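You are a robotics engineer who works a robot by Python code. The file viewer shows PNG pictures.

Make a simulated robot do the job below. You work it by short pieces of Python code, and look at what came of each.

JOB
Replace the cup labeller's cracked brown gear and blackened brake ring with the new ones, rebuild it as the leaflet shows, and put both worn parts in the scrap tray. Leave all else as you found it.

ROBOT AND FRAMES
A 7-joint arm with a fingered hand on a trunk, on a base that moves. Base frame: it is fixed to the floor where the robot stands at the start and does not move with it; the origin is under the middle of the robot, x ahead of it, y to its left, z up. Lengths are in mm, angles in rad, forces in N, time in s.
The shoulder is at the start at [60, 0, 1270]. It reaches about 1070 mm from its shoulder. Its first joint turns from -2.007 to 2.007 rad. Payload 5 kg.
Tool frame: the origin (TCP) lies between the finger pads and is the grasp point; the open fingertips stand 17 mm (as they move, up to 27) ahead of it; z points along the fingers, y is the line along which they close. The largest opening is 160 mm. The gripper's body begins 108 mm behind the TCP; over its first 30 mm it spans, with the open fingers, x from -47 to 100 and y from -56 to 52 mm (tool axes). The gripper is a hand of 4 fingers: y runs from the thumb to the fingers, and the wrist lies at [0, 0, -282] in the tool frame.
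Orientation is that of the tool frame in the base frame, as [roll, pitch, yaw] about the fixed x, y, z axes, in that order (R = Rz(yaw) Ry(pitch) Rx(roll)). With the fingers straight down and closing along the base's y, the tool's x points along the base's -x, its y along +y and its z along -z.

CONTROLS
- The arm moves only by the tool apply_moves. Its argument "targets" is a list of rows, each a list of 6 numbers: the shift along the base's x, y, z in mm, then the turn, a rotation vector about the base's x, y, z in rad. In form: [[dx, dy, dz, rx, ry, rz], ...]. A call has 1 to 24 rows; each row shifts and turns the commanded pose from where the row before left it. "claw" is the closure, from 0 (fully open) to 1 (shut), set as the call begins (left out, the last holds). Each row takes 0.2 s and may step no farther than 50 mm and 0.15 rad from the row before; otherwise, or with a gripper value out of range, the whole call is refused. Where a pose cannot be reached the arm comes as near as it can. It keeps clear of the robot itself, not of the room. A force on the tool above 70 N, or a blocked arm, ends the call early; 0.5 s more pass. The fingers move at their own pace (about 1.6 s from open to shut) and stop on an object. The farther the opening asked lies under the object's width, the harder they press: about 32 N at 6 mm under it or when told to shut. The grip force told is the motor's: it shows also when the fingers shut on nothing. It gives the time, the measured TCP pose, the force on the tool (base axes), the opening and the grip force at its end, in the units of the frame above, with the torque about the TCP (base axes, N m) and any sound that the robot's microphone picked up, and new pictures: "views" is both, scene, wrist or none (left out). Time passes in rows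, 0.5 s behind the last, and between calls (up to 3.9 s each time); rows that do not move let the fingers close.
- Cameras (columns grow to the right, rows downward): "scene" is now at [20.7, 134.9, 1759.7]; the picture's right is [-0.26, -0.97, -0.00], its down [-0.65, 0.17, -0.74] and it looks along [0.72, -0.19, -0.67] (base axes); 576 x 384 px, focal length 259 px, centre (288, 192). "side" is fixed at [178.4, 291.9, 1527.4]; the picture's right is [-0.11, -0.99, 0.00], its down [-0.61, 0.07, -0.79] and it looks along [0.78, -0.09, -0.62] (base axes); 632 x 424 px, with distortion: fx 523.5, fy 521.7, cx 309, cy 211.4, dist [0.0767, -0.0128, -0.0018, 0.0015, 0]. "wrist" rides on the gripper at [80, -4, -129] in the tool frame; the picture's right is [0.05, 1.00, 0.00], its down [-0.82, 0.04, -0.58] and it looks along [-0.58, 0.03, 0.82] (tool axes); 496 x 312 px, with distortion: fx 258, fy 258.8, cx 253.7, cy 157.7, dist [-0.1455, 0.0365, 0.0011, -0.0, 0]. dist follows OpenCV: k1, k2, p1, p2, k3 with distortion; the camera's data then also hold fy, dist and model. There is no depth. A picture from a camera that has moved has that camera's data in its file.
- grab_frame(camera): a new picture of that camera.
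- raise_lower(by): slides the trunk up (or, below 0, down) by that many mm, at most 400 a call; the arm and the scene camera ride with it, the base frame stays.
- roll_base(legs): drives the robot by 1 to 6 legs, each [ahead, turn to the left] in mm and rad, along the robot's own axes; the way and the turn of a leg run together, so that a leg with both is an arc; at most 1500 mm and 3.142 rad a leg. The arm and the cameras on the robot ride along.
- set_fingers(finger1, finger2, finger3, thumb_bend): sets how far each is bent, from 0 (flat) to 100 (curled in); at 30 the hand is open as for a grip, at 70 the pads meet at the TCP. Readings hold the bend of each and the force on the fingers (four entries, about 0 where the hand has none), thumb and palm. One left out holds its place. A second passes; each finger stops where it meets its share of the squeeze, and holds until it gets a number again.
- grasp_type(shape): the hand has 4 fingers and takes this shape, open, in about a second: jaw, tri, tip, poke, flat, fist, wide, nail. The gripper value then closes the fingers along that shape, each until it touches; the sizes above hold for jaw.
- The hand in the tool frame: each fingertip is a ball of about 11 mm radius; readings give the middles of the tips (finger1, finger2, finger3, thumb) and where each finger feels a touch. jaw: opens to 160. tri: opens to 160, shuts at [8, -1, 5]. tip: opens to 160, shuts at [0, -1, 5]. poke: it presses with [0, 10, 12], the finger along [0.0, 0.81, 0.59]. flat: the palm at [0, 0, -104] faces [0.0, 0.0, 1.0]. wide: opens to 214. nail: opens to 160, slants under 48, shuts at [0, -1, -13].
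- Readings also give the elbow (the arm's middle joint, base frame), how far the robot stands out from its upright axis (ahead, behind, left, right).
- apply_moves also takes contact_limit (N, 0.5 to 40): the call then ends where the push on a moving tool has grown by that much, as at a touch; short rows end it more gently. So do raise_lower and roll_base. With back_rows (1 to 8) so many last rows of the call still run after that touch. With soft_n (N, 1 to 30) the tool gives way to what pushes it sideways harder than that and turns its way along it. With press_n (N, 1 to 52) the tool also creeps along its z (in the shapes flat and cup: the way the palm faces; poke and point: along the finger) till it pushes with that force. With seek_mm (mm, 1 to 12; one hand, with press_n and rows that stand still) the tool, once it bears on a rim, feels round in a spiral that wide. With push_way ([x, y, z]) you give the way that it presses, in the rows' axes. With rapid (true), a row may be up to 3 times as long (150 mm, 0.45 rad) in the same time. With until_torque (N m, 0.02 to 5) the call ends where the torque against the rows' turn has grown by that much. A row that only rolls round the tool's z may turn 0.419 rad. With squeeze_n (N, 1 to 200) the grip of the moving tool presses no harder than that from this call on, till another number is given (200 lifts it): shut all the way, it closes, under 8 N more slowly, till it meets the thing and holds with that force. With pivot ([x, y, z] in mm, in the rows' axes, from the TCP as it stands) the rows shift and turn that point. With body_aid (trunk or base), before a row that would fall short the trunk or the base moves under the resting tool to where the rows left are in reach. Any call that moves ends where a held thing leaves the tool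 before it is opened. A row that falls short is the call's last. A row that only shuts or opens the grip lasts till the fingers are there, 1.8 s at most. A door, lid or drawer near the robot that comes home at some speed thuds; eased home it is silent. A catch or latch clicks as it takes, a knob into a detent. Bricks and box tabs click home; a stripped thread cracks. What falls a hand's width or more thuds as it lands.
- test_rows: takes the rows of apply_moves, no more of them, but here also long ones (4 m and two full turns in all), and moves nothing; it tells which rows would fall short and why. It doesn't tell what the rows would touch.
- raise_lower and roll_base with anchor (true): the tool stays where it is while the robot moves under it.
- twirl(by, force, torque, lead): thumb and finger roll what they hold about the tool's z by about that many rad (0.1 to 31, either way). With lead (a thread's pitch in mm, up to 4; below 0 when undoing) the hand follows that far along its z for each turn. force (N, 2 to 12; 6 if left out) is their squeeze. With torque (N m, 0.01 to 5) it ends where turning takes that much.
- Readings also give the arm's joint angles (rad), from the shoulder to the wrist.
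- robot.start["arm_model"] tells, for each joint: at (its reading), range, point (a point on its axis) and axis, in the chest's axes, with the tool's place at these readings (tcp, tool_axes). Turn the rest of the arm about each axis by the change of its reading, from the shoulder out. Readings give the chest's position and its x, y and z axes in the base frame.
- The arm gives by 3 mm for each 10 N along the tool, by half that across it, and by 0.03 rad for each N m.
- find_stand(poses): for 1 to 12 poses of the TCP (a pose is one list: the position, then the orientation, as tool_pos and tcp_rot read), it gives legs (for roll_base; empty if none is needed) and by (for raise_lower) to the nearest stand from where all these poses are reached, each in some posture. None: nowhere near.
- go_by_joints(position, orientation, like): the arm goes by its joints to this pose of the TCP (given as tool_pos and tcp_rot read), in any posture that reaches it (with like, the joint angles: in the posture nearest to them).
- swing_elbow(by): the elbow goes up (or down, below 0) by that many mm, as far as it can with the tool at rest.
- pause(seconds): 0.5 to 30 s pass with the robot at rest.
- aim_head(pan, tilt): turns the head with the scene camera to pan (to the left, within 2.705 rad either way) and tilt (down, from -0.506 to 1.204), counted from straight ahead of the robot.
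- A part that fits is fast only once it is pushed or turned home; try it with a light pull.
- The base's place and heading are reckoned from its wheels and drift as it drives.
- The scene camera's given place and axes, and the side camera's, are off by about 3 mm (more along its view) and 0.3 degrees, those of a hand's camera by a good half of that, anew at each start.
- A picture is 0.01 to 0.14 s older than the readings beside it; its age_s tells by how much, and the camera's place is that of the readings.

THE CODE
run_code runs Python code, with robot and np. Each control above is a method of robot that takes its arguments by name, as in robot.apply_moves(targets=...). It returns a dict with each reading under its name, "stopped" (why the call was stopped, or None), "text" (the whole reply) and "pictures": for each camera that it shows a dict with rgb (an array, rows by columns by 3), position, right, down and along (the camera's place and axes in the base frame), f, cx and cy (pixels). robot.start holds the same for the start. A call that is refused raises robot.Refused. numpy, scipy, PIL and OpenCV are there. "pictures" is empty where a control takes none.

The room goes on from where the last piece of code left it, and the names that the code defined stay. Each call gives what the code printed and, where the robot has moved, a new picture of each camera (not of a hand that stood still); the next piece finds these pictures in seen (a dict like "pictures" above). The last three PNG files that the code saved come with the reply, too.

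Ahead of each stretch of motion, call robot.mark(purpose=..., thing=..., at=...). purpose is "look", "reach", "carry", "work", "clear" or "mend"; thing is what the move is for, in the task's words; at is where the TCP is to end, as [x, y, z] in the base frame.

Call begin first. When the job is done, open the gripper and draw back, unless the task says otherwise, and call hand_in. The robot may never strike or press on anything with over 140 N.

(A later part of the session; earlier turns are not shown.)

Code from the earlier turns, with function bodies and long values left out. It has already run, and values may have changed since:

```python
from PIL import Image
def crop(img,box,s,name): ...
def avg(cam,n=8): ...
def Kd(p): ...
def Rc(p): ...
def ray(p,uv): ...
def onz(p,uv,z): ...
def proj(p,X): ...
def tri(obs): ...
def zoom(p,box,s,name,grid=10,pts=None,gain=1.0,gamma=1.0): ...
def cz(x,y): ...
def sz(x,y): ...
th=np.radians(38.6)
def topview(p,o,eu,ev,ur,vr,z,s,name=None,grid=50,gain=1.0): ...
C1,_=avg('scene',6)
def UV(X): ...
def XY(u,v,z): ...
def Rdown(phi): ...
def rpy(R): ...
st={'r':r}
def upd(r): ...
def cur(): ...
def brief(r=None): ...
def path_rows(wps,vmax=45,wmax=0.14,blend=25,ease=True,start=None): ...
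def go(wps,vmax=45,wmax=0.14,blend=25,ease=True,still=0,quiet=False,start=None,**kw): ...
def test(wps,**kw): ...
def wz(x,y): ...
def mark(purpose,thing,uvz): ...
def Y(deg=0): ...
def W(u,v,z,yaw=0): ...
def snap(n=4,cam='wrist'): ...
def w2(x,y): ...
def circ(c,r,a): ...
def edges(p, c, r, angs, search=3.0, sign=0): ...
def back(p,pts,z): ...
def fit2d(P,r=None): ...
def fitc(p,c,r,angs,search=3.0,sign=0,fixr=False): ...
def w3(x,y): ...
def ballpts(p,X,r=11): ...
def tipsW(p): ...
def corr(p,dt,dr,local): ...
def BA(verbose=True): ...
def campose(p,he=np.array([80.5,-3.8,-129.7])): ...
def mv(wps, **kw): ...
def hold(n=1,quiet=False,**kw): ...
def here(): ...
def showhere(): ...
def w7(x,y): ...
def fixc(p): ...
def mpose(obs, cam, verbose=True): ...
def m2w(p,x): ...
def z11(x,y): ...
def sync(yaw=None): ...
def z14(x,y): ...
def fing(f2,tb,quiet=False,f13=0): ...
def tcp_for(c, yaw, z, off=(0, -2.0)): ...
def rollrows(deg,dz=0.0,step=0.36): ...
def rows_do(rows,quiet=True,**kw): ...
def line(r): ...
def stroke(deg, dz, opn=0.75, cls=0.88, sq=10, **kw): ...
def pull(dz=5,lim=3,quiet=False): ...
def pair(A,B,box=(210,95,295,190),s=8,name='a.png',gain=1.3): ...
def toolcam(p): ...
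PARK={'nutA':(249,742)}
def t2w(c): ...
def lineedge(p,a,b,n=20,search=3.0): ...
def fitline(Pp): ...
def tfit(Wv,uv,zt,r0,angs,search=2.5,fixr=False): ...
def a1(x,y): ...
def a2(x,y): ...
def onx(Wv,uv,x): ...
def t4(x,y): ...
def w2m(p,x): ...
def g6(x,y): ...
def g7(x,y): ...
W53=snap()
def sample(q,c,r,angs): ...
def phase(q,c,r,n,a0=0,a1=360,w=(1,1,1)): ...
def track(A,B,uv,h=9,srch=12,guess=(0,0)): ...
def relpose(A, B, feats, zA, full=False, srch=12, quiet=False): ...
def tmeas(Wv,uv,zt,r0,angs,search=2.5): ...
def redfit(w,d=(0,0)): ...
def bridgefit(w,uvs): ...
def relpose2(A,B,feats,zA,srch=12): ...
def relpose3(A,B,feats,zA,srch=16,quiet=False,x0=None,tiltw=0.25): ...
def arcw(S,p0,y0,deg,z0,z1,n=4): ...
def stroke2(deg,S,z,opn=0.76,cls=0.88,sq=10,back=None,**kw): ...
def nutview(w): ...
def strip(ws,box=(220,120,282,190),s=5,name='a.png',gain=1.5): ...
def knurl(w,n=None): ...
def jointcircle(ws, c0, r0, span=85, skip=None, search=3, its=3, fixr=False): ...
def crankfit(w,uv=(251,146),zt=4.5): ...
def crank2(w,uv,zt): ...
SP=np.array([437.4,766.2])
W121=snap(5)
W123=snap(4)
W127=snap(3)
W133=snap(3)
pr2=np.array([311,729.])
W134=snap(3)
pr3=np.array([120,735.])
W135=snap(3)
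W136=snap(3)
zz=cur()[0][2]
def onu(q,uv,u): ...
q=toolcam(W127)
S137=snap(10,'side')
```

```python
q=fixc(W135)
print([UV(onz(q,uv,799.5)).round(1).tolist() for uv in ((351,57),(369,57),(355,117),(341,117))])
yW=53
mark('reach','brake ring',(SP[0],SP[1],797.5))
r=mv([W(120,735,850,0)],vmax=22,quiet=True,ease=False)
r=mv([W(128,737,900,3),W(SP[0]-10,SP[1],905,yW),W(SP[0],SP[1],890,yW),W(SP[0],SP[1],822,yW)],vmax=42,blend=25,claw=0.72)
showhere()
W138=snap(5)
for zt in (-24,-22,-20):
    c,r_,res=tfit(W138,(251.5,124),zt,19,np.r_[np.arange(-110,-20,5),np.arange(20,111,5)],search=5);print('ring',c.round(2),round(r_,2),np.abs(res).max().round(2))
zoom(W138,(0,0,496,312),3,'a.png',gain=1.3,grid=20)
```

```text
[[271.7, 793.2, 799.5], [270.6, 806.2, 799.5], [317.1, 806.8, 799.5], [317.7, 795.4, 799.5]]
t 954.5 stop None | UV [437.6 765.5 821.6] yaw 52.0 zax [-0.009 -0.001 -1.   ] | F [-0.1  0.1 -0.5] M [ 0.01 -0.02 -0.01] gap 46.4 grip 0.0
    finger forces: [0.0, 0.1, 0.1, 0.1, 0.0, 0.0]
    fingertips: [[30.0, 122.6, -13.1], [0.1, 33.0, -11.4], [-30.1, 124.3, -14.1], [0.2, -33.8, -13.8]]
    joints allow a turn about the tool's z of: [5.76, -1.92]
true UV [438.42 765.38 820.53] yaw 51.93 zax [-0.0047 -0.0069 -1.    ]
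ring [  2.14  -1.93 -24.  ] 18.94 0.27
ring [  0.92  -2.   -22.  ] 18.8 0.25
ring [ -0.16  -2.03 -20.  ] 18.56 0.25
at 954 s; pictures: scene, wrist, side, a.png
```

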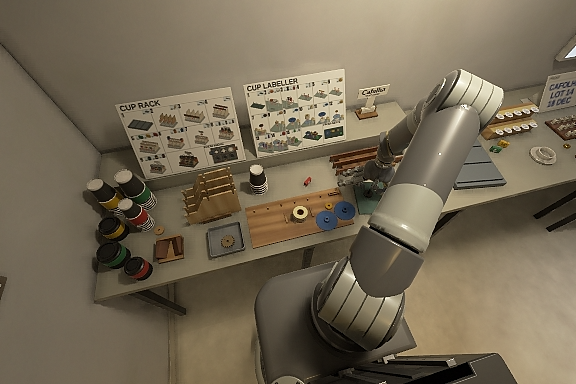

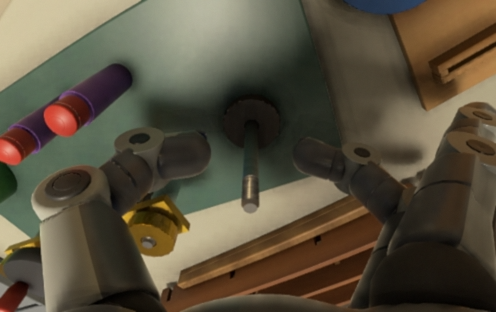

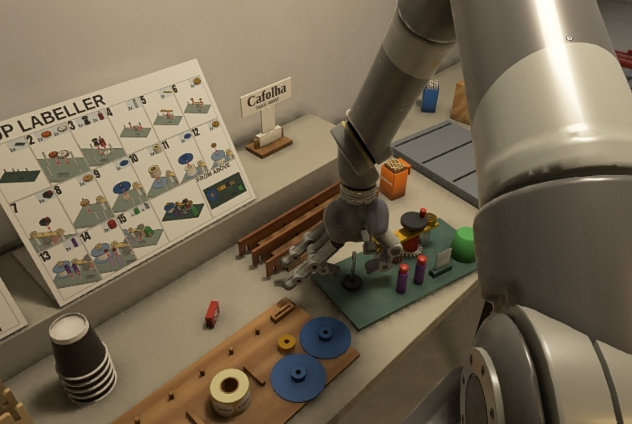

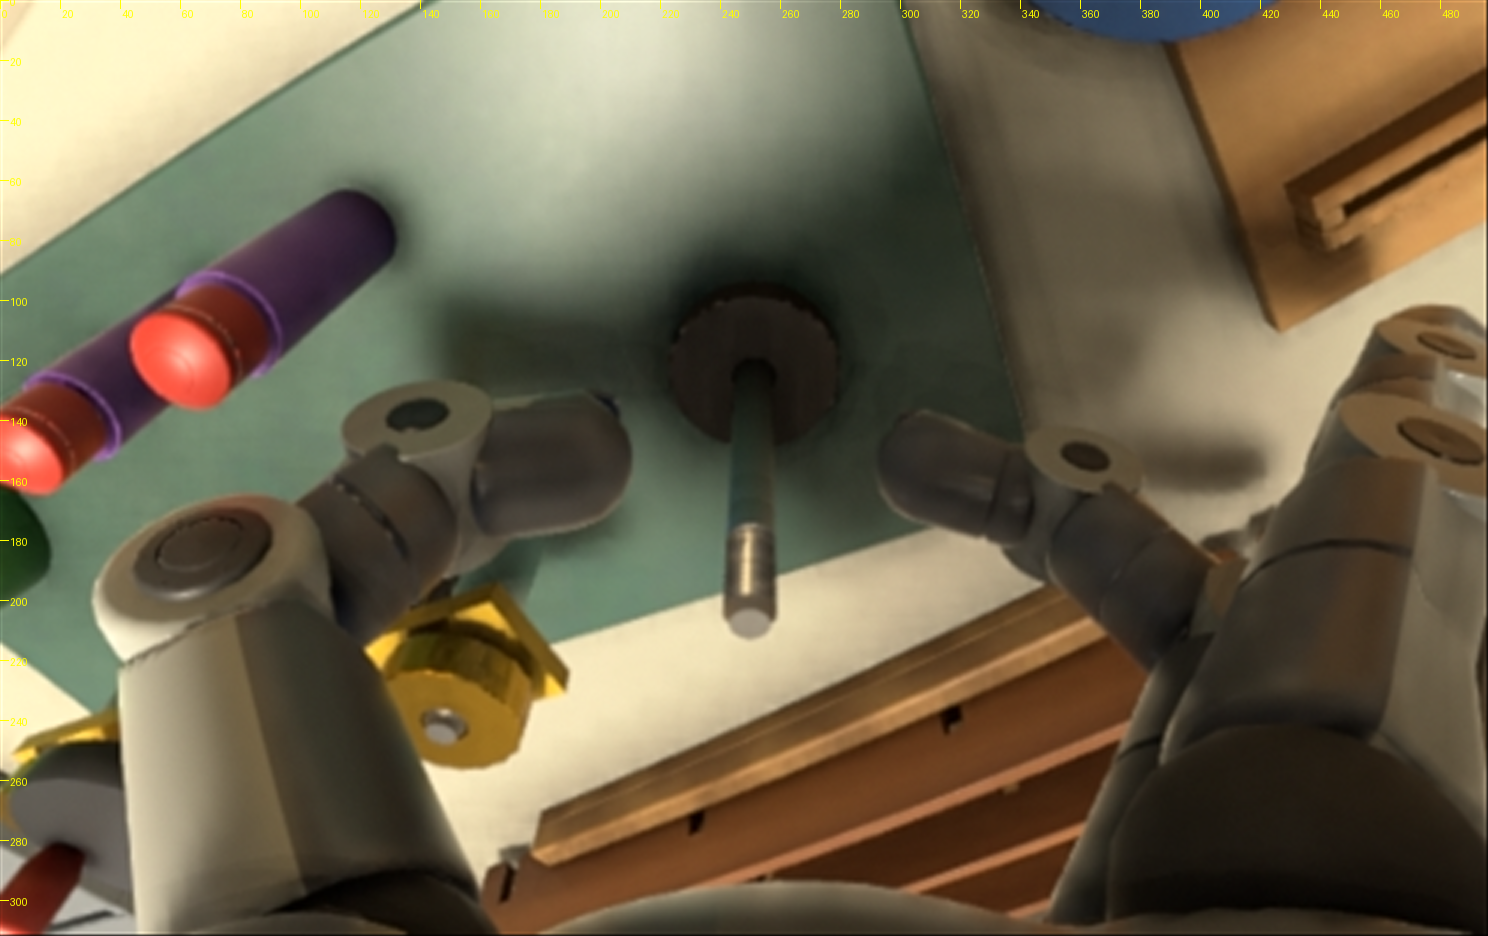

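```python
q=toolcam(W138);print('guide',UV(onz(q,(60,119),854-821.2)).round(1),'nutA',UV(onz(q,(146,243),862.4-821.2)).round(1),'stud',UV(onz(q,(249.7,207.5),872.5-821.2)).round(1))
e1=SP+t2w(np.array([-0.4,-0.4]))
r=mv([W(e1[0],e1[1],812,yW+1),W(e1[0],e1[1],796.8,yW+1)],vmax=5,blend=2,contact_limit=5,claw=0.74)
if r['stopped']: st['cmd']=(XY(e1[0],e1[1],cur()[0][2]),Y(yW+1))
W139=snap(3)
if not r['stopped'] or cur()[0][2]<799:
    r=hold(4,claw=0.87,squeeze_n=10)
    W140=snap(4)
    strip([W139,W140],box=(190,90,315,215),s=6,gain=2.0)
```

```text
guide [-28.7 -89.   32.8] nutA [ 45.2 -60.2  41.2] stud [ 1.4 -2.  51.3]
t 956.3 stop None | UV [438.7 766.7 794.5] yaw 53.4 zax [-0.009 -0.002 -1.   ] | F [-0.6 -0.1  0. ] M [-0.    0.04  0.04] gap 40.8 grip 0.1
    finger forces: [0.1, 0.0, 0.0, 0.0, 0.0, 0.0]
    fingertips: [[30.0, 122.6, -13.1], [0.0, 30.6, -11.6], [-29.9, 124.8, -14.5], [0.0, -33.5, -14.5]]
    joints allow a turn about the tool's z of: [5.76, -1.92]
t 958.4 stop None | UV [438.5 766.8 797.8] yaw 53.4 zax [-0.009  0.    -1.   ] | F [-2.   1.3  2.4] M [0.02 0.01 0.02] gap 26.7 grip 10.0
    mean force: [0.36, 1.96, 0.94]
    finger forces: [0.0, 10.3, 0.0, 0.0, 6.7, 0.1]
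    fingertips: [[29.6, 97.9, 2.6], [0.0, 23.0, -10.8], [-29.9, 99.3, 2.3], [0.4, -27.8, -14.0]]
    touch: [-, [2.0, 17.4, -1.6], -, [-1.0, -19.6, -1.2]]
    joints allow a turn about the tool's z of: [5.76, -1.92]
at 958 s; pictures: scene, wrist, side, a.png
```

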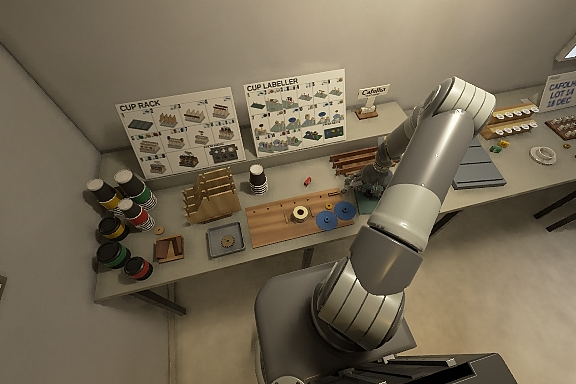

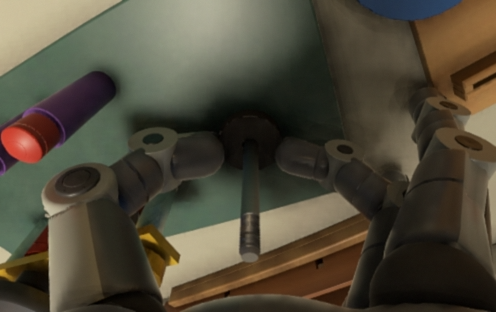

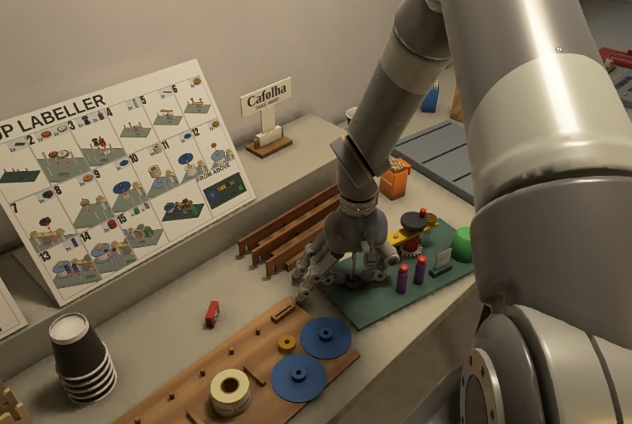

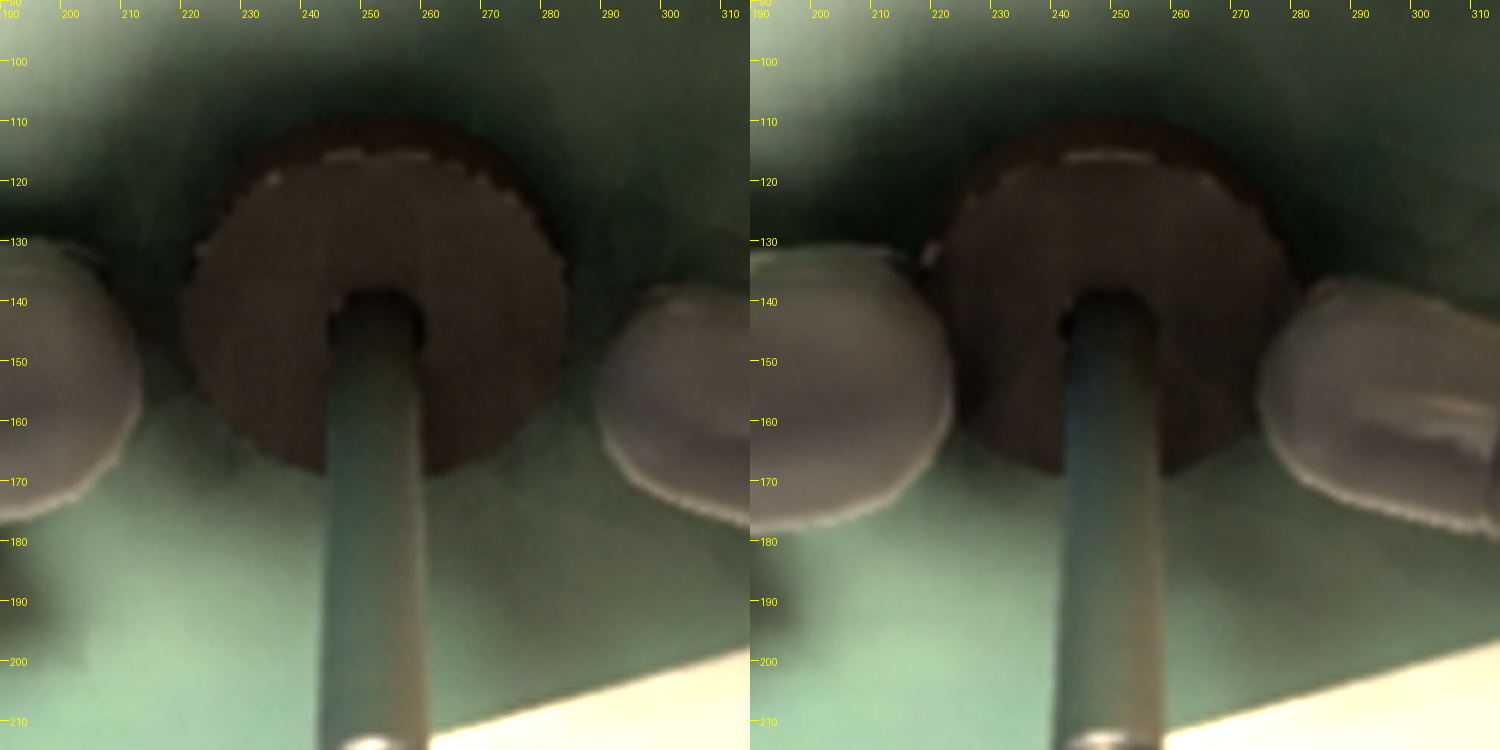

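```python
e2=e1+t2w(np.array([0,0.6]))
mark('carry','brake ring',(-215,735,790))
r=mv([W(e2[0],e2[1],803,yW+1),W(e2[0],e2[1],874,yW+1)],vmax=5,blend=2,contact_limit=7)
W141=snap(4)
strip([W140,W141],box=(190,90,315,215),s=6,gain=2.0)
S141=snap(4,'scene');zoom(S141,(140,170,300,280),8,'b.png',gain=1.4)
```

```text
t 962.3 stop None | UV [437.7 765.8 872.2] yaw 53.4 zax [-0.009 -0.002 -1.   ] | F [-2.3  1.9 -0.7] M [-0.01  0.02  0.02] gap 25.6 grip 9.7
    finger forces: [0.1, 9.8, 0.0, 0.0, 6.8, 0.1]
    fingertips: [[29.7, 95.1, 4.4], [0.0, 23.0, -10.8], [-29.3, 96.5, 4.3], [0.4, -27.8, -14.0]]
    touch: [-, [1.2, 16.9, -0.9], -, [-0.9, -19.5, -2.1]]
    joints allow a turn about the tool's z of: [5.934, -1.745]
at 962 s; pictures: scene, wrist, side, a.png, b.png
```

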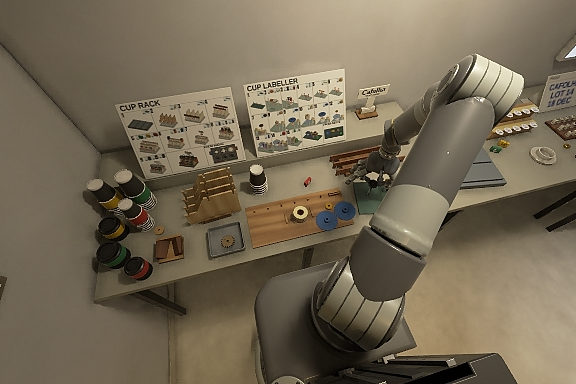

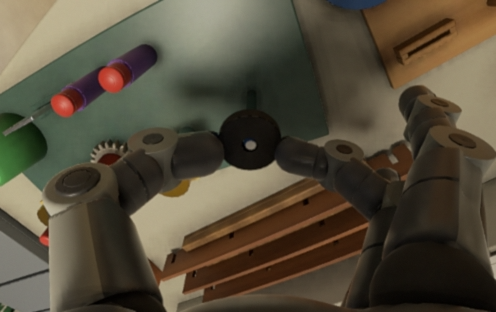

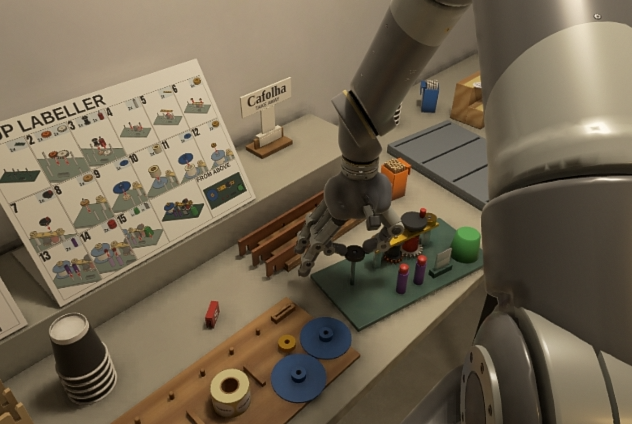

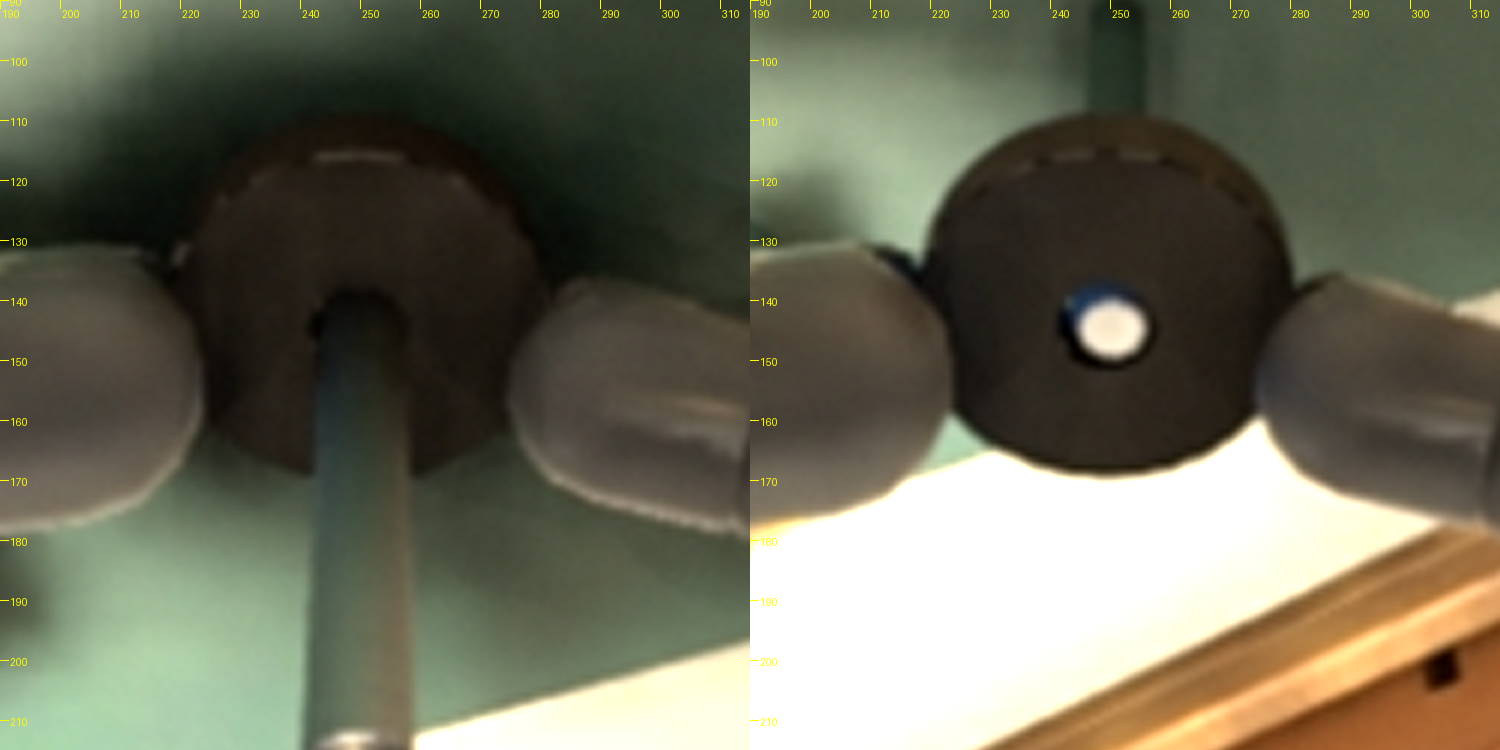

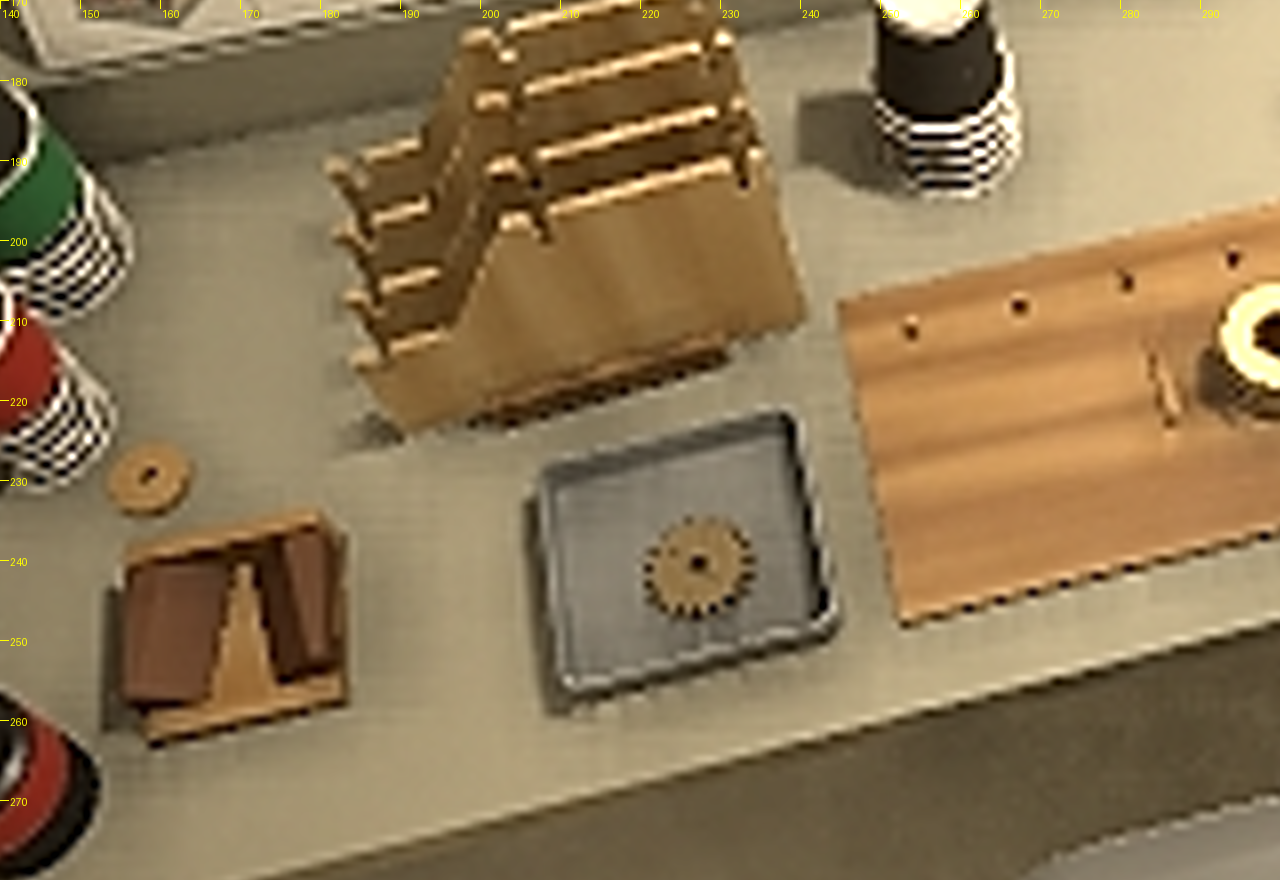

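```python
for n_ in (53,54,55):
    w=globals()['W%d'%n_]
    p,R=campose(w);print(n_,UV(p).round(1),round(float(np.degrees(np.arctan2(R[1,1],R[0,1])-th)),1),UV(R[:,2]).round(2))
zoom(W53,(0,0,496,312),3,'a.png',gain=1.3,grid=20)
S141=snap(12,'scene');zoom(S141,(80,160,220,290),9,'b.png',gain=1.4)
```

```text
53 [-189.   707.4  848. ] 135.0 [ 0. -0. -1.]
54 [-178.2  699.2  793.5] 135.0 [-0.01 -0.   -1.  ]
55 [-53.3 693.2 834.4] 30.2 [ 0.  0. -1.]
at 962 s; pictures: a.png, b.png
```

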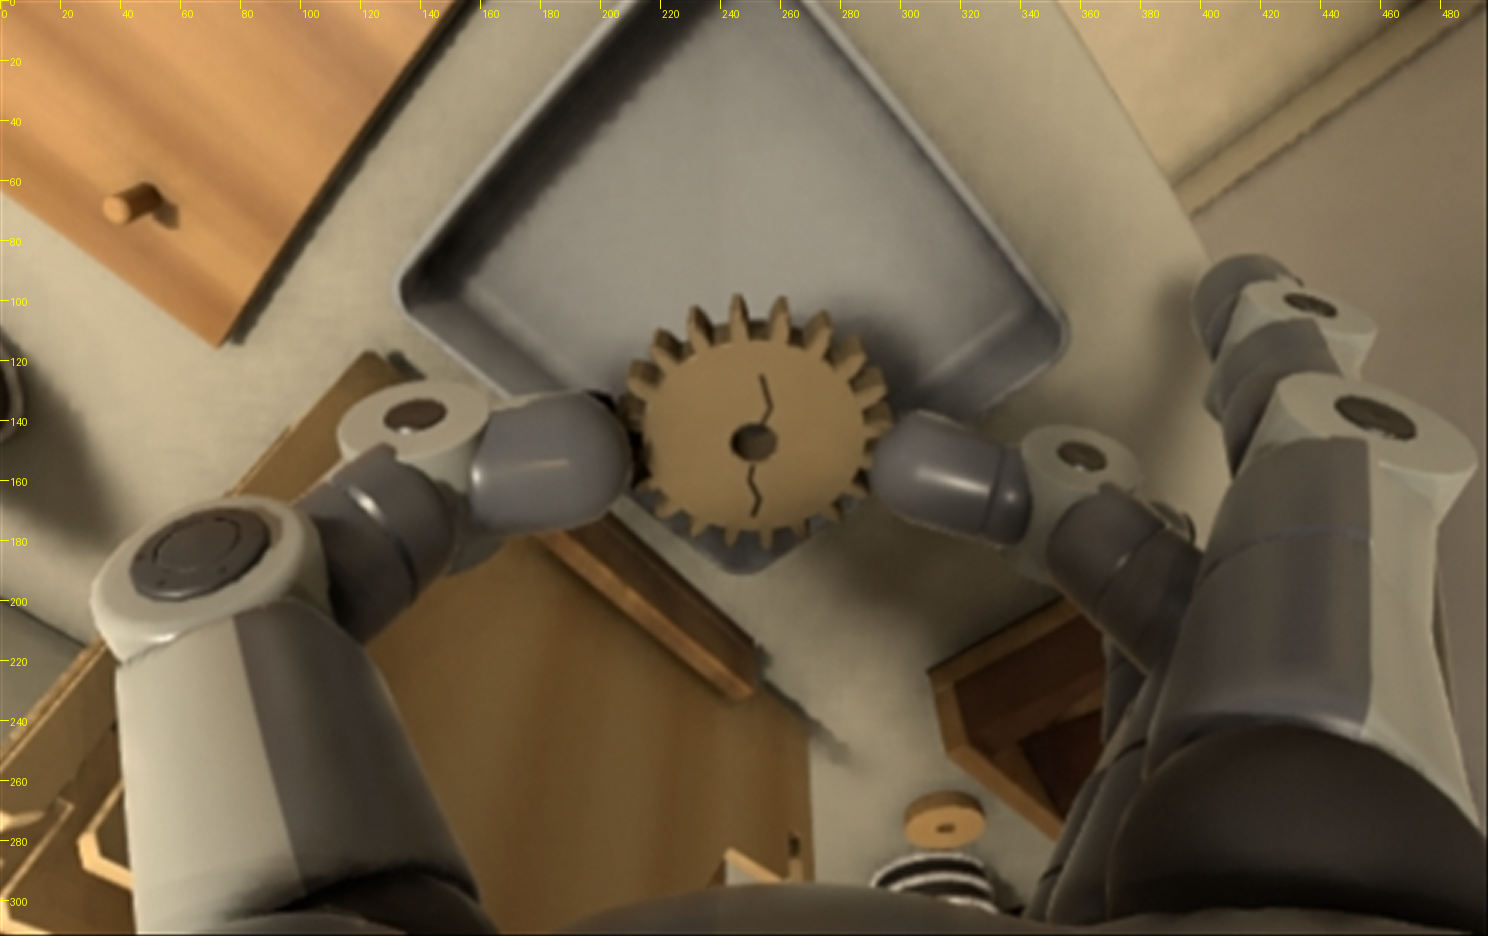

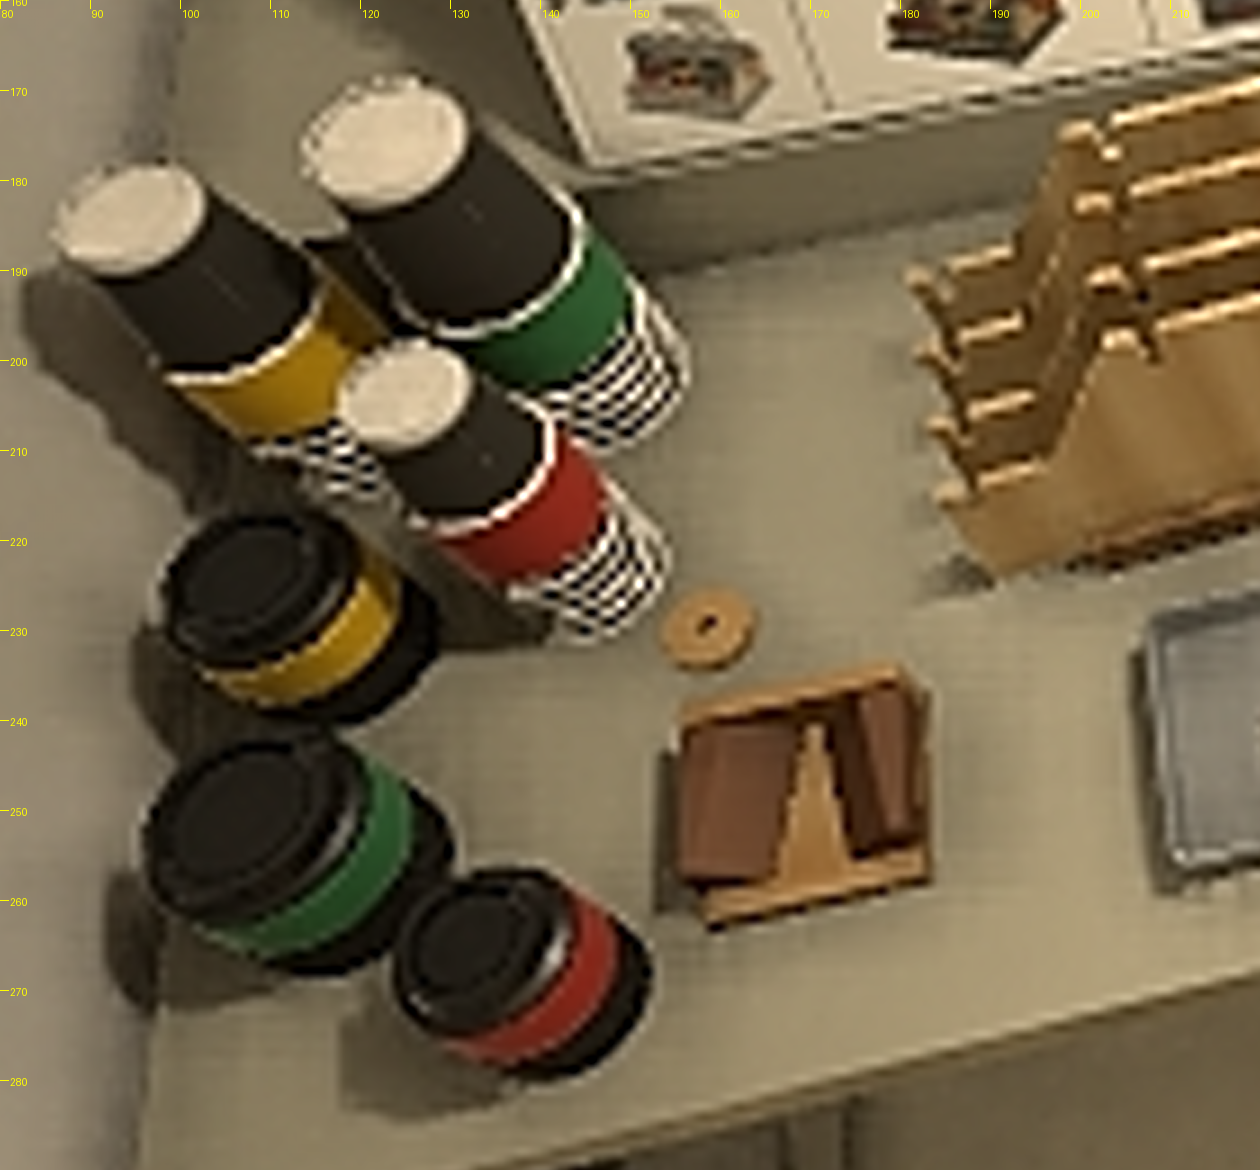

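```python
q=fixc(W53);sq=S141
def P2(a,b): 
    X,res=tri([(q,a),(sq,b)]);return UV(X).round(1),np.abs(res).max().round(1)
print('ring',P2((315.3,275.5),(158.5,229.3)))
print('tray BR',P2((132.5,96),(238.5,221.5)),'FL',P2((356,112),(210.5,256.5)),'BL',P2((247,191),(207.3,228.5)))
print('divider FL foot',P2((269,244),(190.5,224.3)),'FR foot',P2((122,118),(240.5,209.5)),'FL top',P2((270,288),(184,215)))
print('crate BR top',P2((315.5,249),(180,234)),'BR foot',UV(onz(q,(309,224),779.5)).round(1))
print('peg',P2((39,69),(253.7,211)),'board BL',P2((73,115),(244.7,207.7)))
for nm,uv,zz in (('ring',(158.5,229.3),787.5),('red base near',(146,231),779.5),('red base right',(154.5,222),779.5),('green base near',(148,210.5),779.5),('green right',(156.5,201),779.5),('board BL',(244.7,207.7),787),('gear',(227.3,240.5),789),('div FL',(190.5,224.3),779.5)):
    print(nm,UV(onz(sq,uv,zz)).round(1))
print([ (k,UV(np.array(globals()[k]['position'])).round(0)) for k in ('C0','C1','C2','S141','L1','L2')])
```

```text
ring (array([-451. ,  822.2,  778. ]), np.float64(0.1))
tray BR (array([-123.7,  736.3,  852.2]), np.float64(4.5)) FL (array([-253.1,  651.7,  786.7]), np.float64(2.2)) BL (array([-257.9,  777.4,  781.6]), np.float64(1.4))
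divider FL foot (array([-316.5,  799.3,  804.4]), np.float64(0.8)) FR foot (array([-121.5,  903.7,  652.6]), np.float64(1.8)) FL top (array([-328.1,  816. ,  847.7]), np.float64(3.6))
crate BR top (array([-357.9,  766.2,  805.6]), np.float64(0.6)) BR foot [-346.1  762.8  779.5]
peg (array([-61.5, 789.6, 815.8]), np.float64(0.4)) board BL (array([-93.7, 823.2, 796.8]), np.float64(3.0))
ring [-447.   816.5  787.5]
red base near [-499.1  825.7  779.5]
red base right [-467.   859.   779.5]
green base near [-495.1  921.5  779.5]
green right [-461.3  961.2  779.5]
board BL [-96.1 831.  787. ]
gear [-184.8  700.9  789. ]
div FL [-323.8  812.3  779.5]
Traceback (most recent call last):
  File "code194", line 11, in <module>
    print([ (k,UV(np.array(globals()[k]['position'])).round(0)) for k in ('C0','C1','C2','S141','L1','L2')])
                           ~~~~~~~~~~~~^^^^^^^^^^^^
TypeError: tuple indices must be integers or slices, not str
at 962 s; pictures: none, as the robot has not moved
```

```python
Sx=snap(4,'scene'); Dx=snap(4,'side'); Wx=snap(4,'wrist')
Image.fromarray(Sx['rgb'].astype(np.uint8)).resize((1152,768),Image.LANCZOS).save('a.png')
Image.fromarray(Dx['rgb'].astype(np.uint8)).resize((1264,848),Image.LANCZOS).save('b.png')
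Image.fromarray(Wx['rgb'].astype(np.uint8)).resize((992,624),Image.LANCZOS).save('c.png')
showhere()
```

```text
true UV [437.52 766.76 872.5 ] yaw 53.37 zax [-0.0074 -0.0071 -0.9999]
at 962 s; pictures: a.png, b.png, c.png
```

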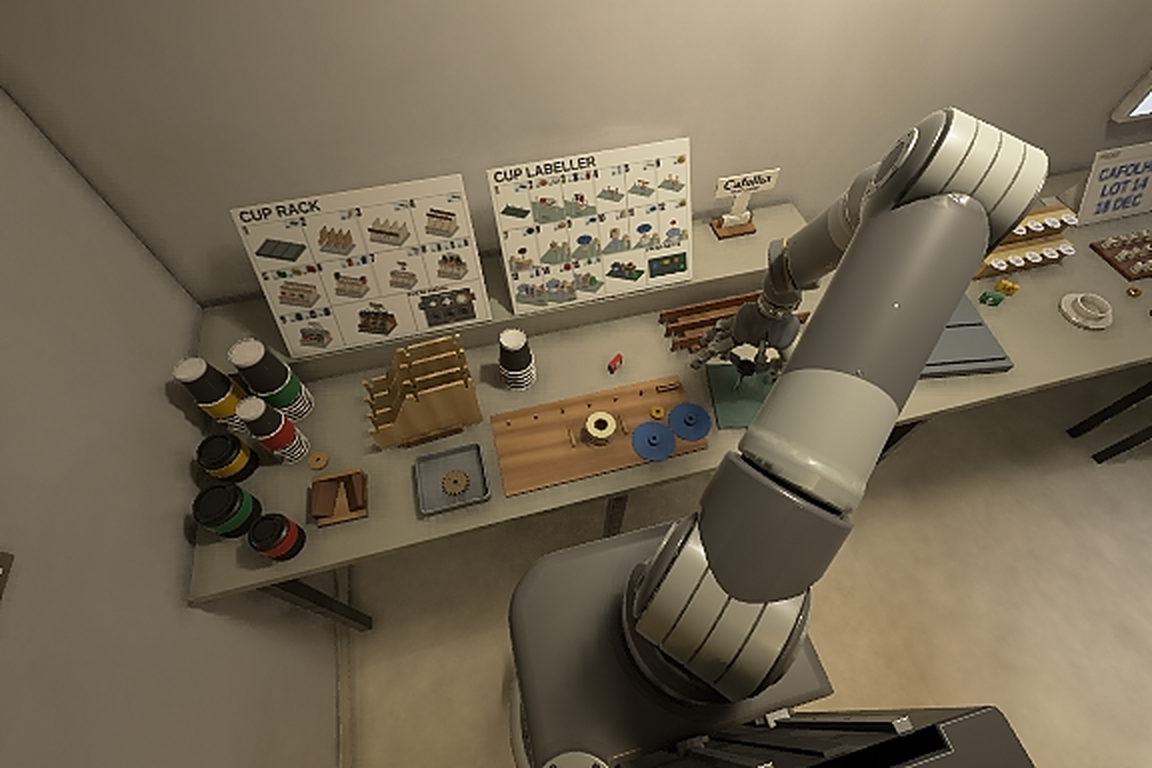

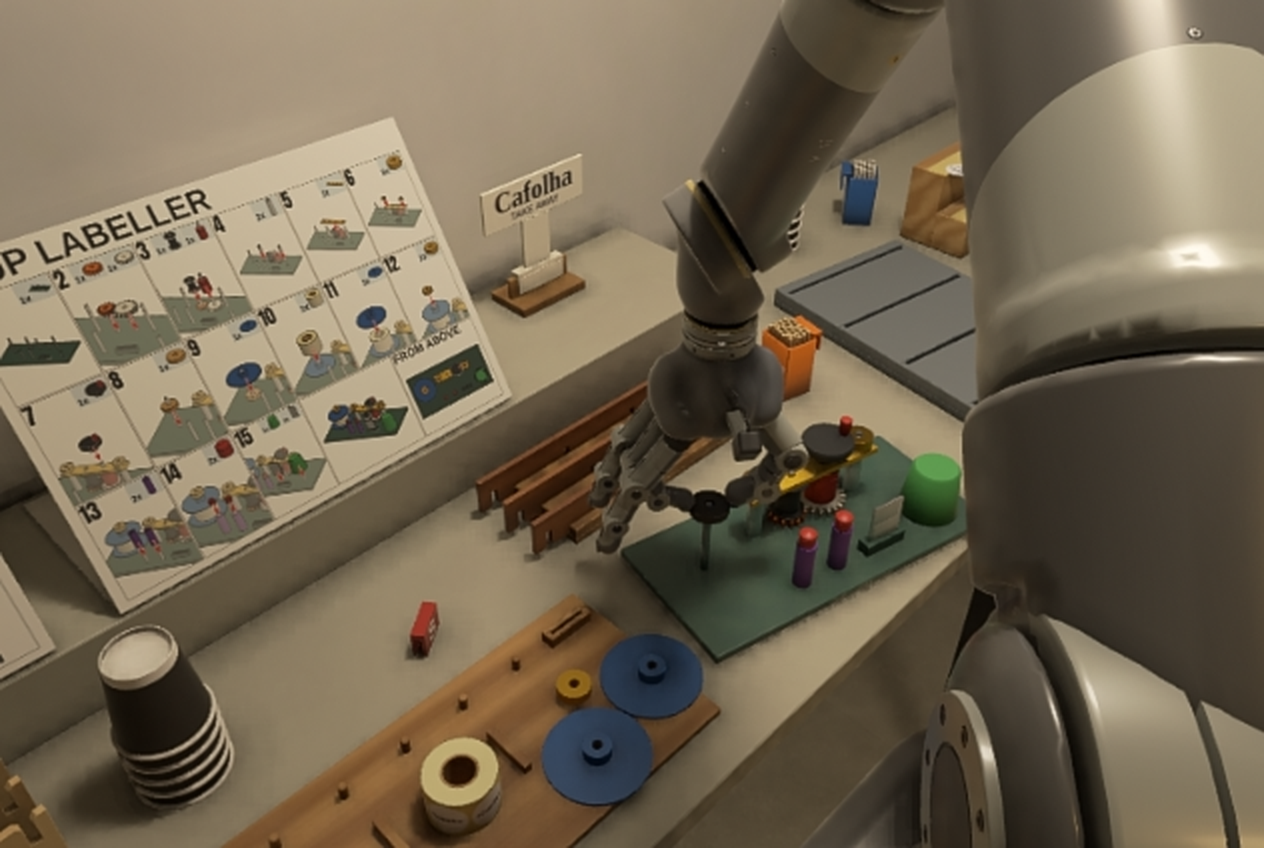

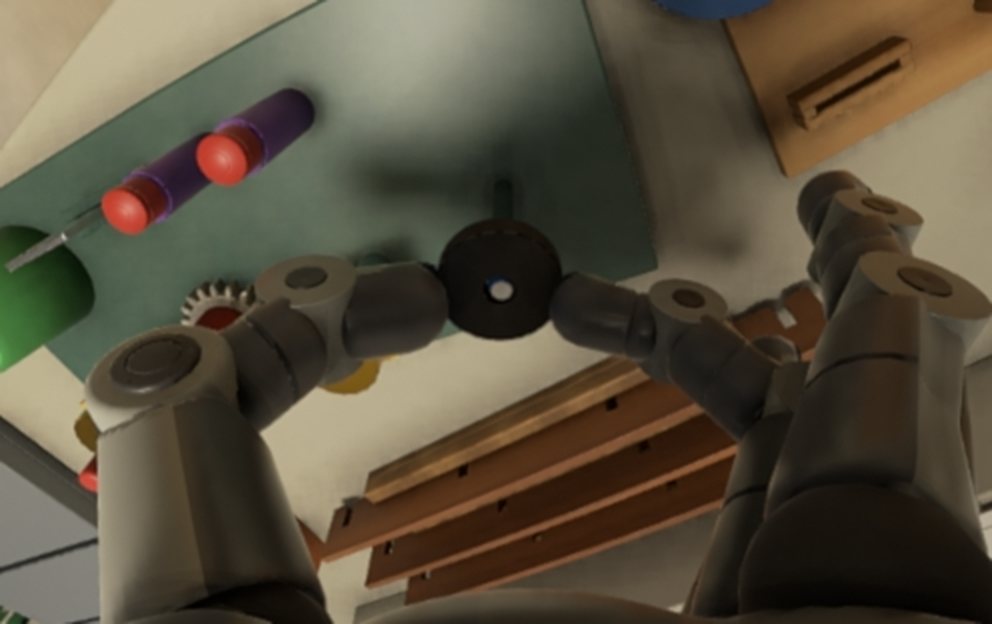

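```python
zoom(Sx,(80,160,260,290),7,'a.png',gain=1.3)
topview(Sx,XY(0,0,0),XY(1,0,0),XY(0,1,0),(-620,-60),(600,1000),785,2.2,'b.png',gain=1.3)
print(st['r']['text'])
```

```text
time_s: 962.3
tool_pos: [871.5, 135.7, 872.2]
tcp_rot: [-3.14, -0.009, -3.107]
force: [0.1, 3.0, -0.7]
moment: [0.01, 0.02, 0.02]
finger_gap: 25.6
finger_force: 9.7
shape: nail
bend: [26.0, 69.0, 26.0, 52.0]
finger forces: [0.1, 9.8, 0.0, 0.0, 6.8, 0.1]
fingertips: [[29.7, 95.1, 4.4], [0.0, 23.0, -10.8], [-29.3, 96.5, 4.3], [0.4, -27.8, -14.0]]
touch: [-, [1.2, 16.9, -0.9], -, [-0.9, -19.5, -2.1]]
joint angles: [0.864, 0.948, 0.264, 1.679, -0.571, 0.67, -1.47]
elbow: [638.8, 75.8, 1466.5]
joints allow a turn about the tool's z of: [5.934, -1.745]
trunk travel left (down, up): [-881.0, 109.0]
robot x, y, heading: [263.3, 95.2, 0.673]
stands out: [603.0, 302.0, 345.0, 432.0]
chest position: [259.4, 92.5, 1272.1]
chest axes: [[0.78, 0.6257, -0.0003], [-0.6257, 0.78, 0.0], [0.0003, 0.0002, 1.0]]
head pan, tilt: [-0.248, 0.998]
at 962 s; pictures: a.png, b.png
```

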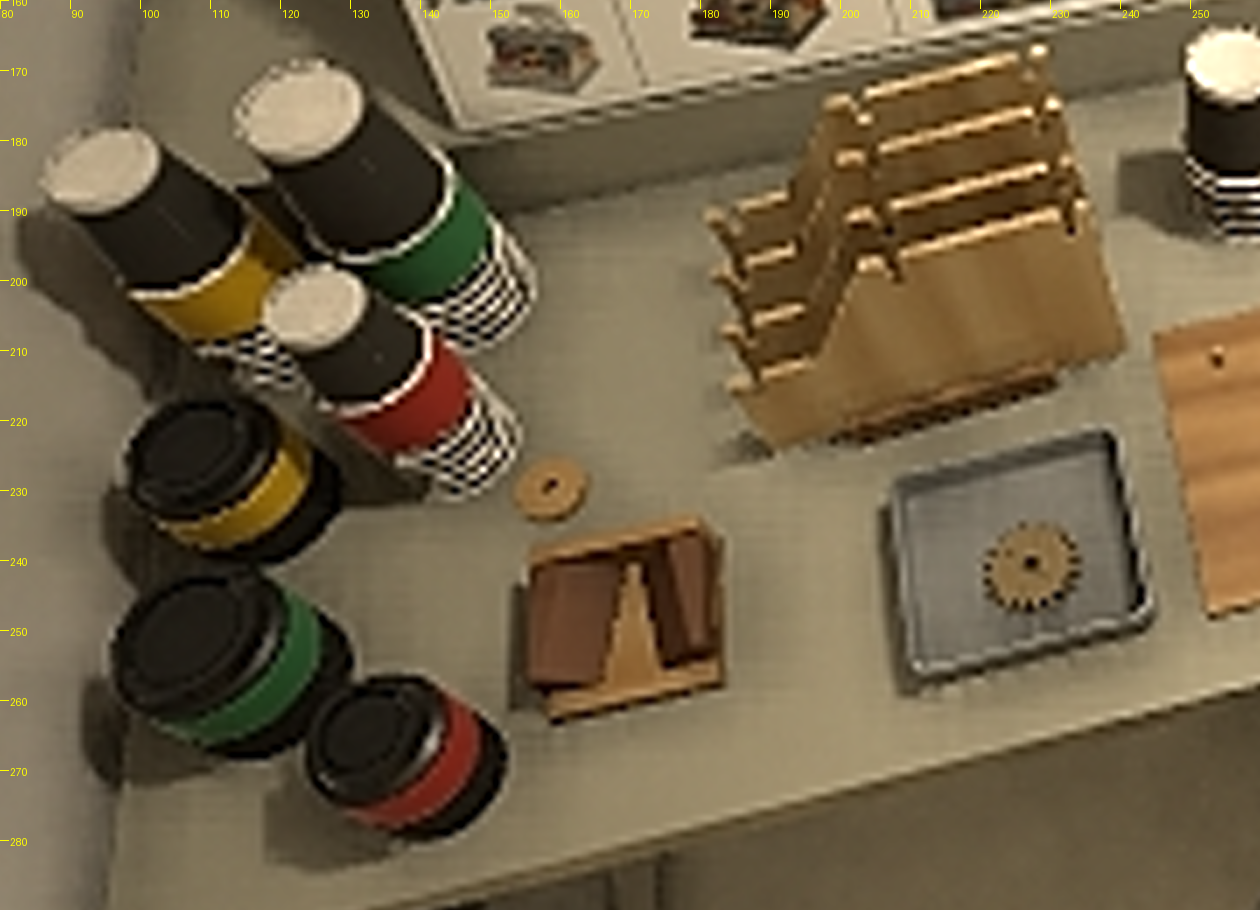

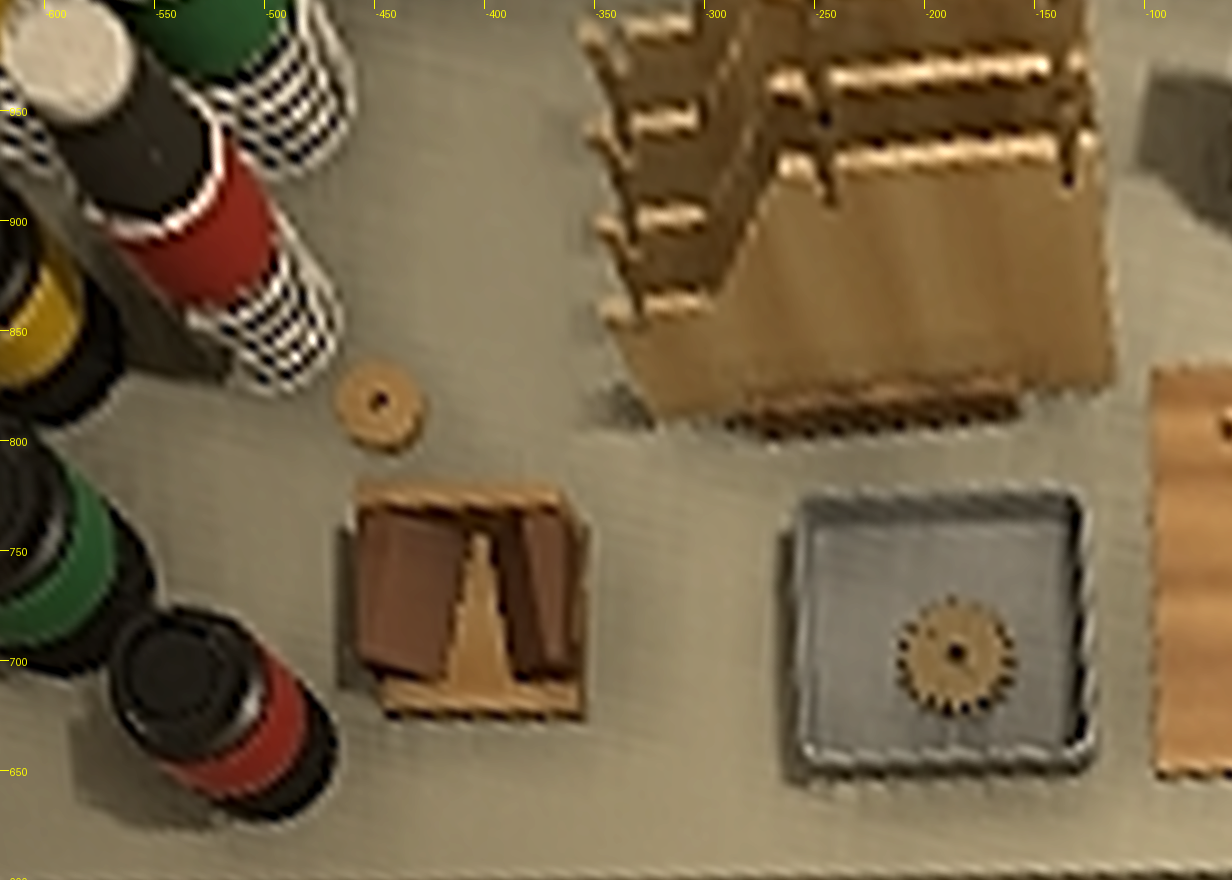

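```python
pics={}
for k_,v_ in list(globals().items()):
    if isinstance(v_,dict) and 'rgb' in v_ and 'position' in v_:
        sh=np.asarray(v_['rgb']).shape
        px=proj(v_,XY(-449,818,787))[0]
        Xc=(XY(-449,818,787)-np.array(v_['position']))@Rc(v_)
        vis=Xc[2]>0 and 0<px[0]<sh[1] and 0<px[1]<sh[0] and abs(Xc[0]/Xc[2])<1.3
        if vis: print(k_,sh,UV(np.array(v_['position'])).round(0),px.round(0),round(Xc[2]))
print(robot.start['arm_model'])
```

```text
C1 (384, 576, 3) [-185.  127. 1755.] [282. 223.] 1209
C2 (384, 576, 3) [ -49.  267. 1740.] [158. 229.] 1038
q (312, 496, 3) [-129.  654.  978.] [318. 279.] 356
Cn (384, 576, 3) [ -49.  267. 1738.] [158. 229.] 1036
W53 (312, 496, 3) [-130.  653.  978.] [317. 279.] 356
S141 (384, 576, 3) [ -49.  268. 1741.] [158. 229.] 1039
sq (384, 576, 3) [ -49.  268. 1741.] [158. 229.] 1039
Sx (384, 576, 3) [ -49.  268. 1741.] [158. 229.] 1039
{'at': [0.99327, 0.70511, 0.22358, 2.03645, -0.47421, 0.50405, -2.20487], 'range': [[-1.95477, 1.95477], [-0.31416, 2.70526], [-2.56563, 2.56563], [0.03491, 2.56563], [-2.86234, 2.86234], [-2.86234, 2.86234], [-3.00197, 3.00197]], 'point': [[60.0, 0.1, -99.9], [60.0, 0.1, 0.1], [101.0, -62.9, 88.5], [220.2, -229.8, 269.7], [289.7, -283.5, 171.4], [388.4, -338.0, -71.0], [388.5, -338.0, -141.0]], 'axis': [[0.0, -0.0001, -1.0], [0.8378, 0.5459, 0.0], [0.3538, -0.5429, 0.7616], [0.7248, 0.6739, 0.1437], [0.3694, -0.204, -0.9066], [0.5131, 0.6979, -0.4996], [0.0006, 0.0003, -1.0]], 'slides': [False, False, False, False, False, False, False], 'tcp': [388.6, -337.9, -352.7], 'tool_axes': [[-1.0, -0.0002, -0.0006], [-0.0002, 1.0, 0.0003], [0.0006, 0.0003, -1.0]]}
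at 962 s; pictures: none, as the robot has not moved
```

```python
zoom(C1,(215,150,375,270),8,'a.png',gain=1.3)
zoom(W53,(230,190,430,312),6,'b.png',gain=1.5)
Image.fromarray(W53['rgb']).resize((992,624),Image.LANCZOS).save('c.png')
```

```text
at 962 s; pictures: a.png, b.png, c.png
```

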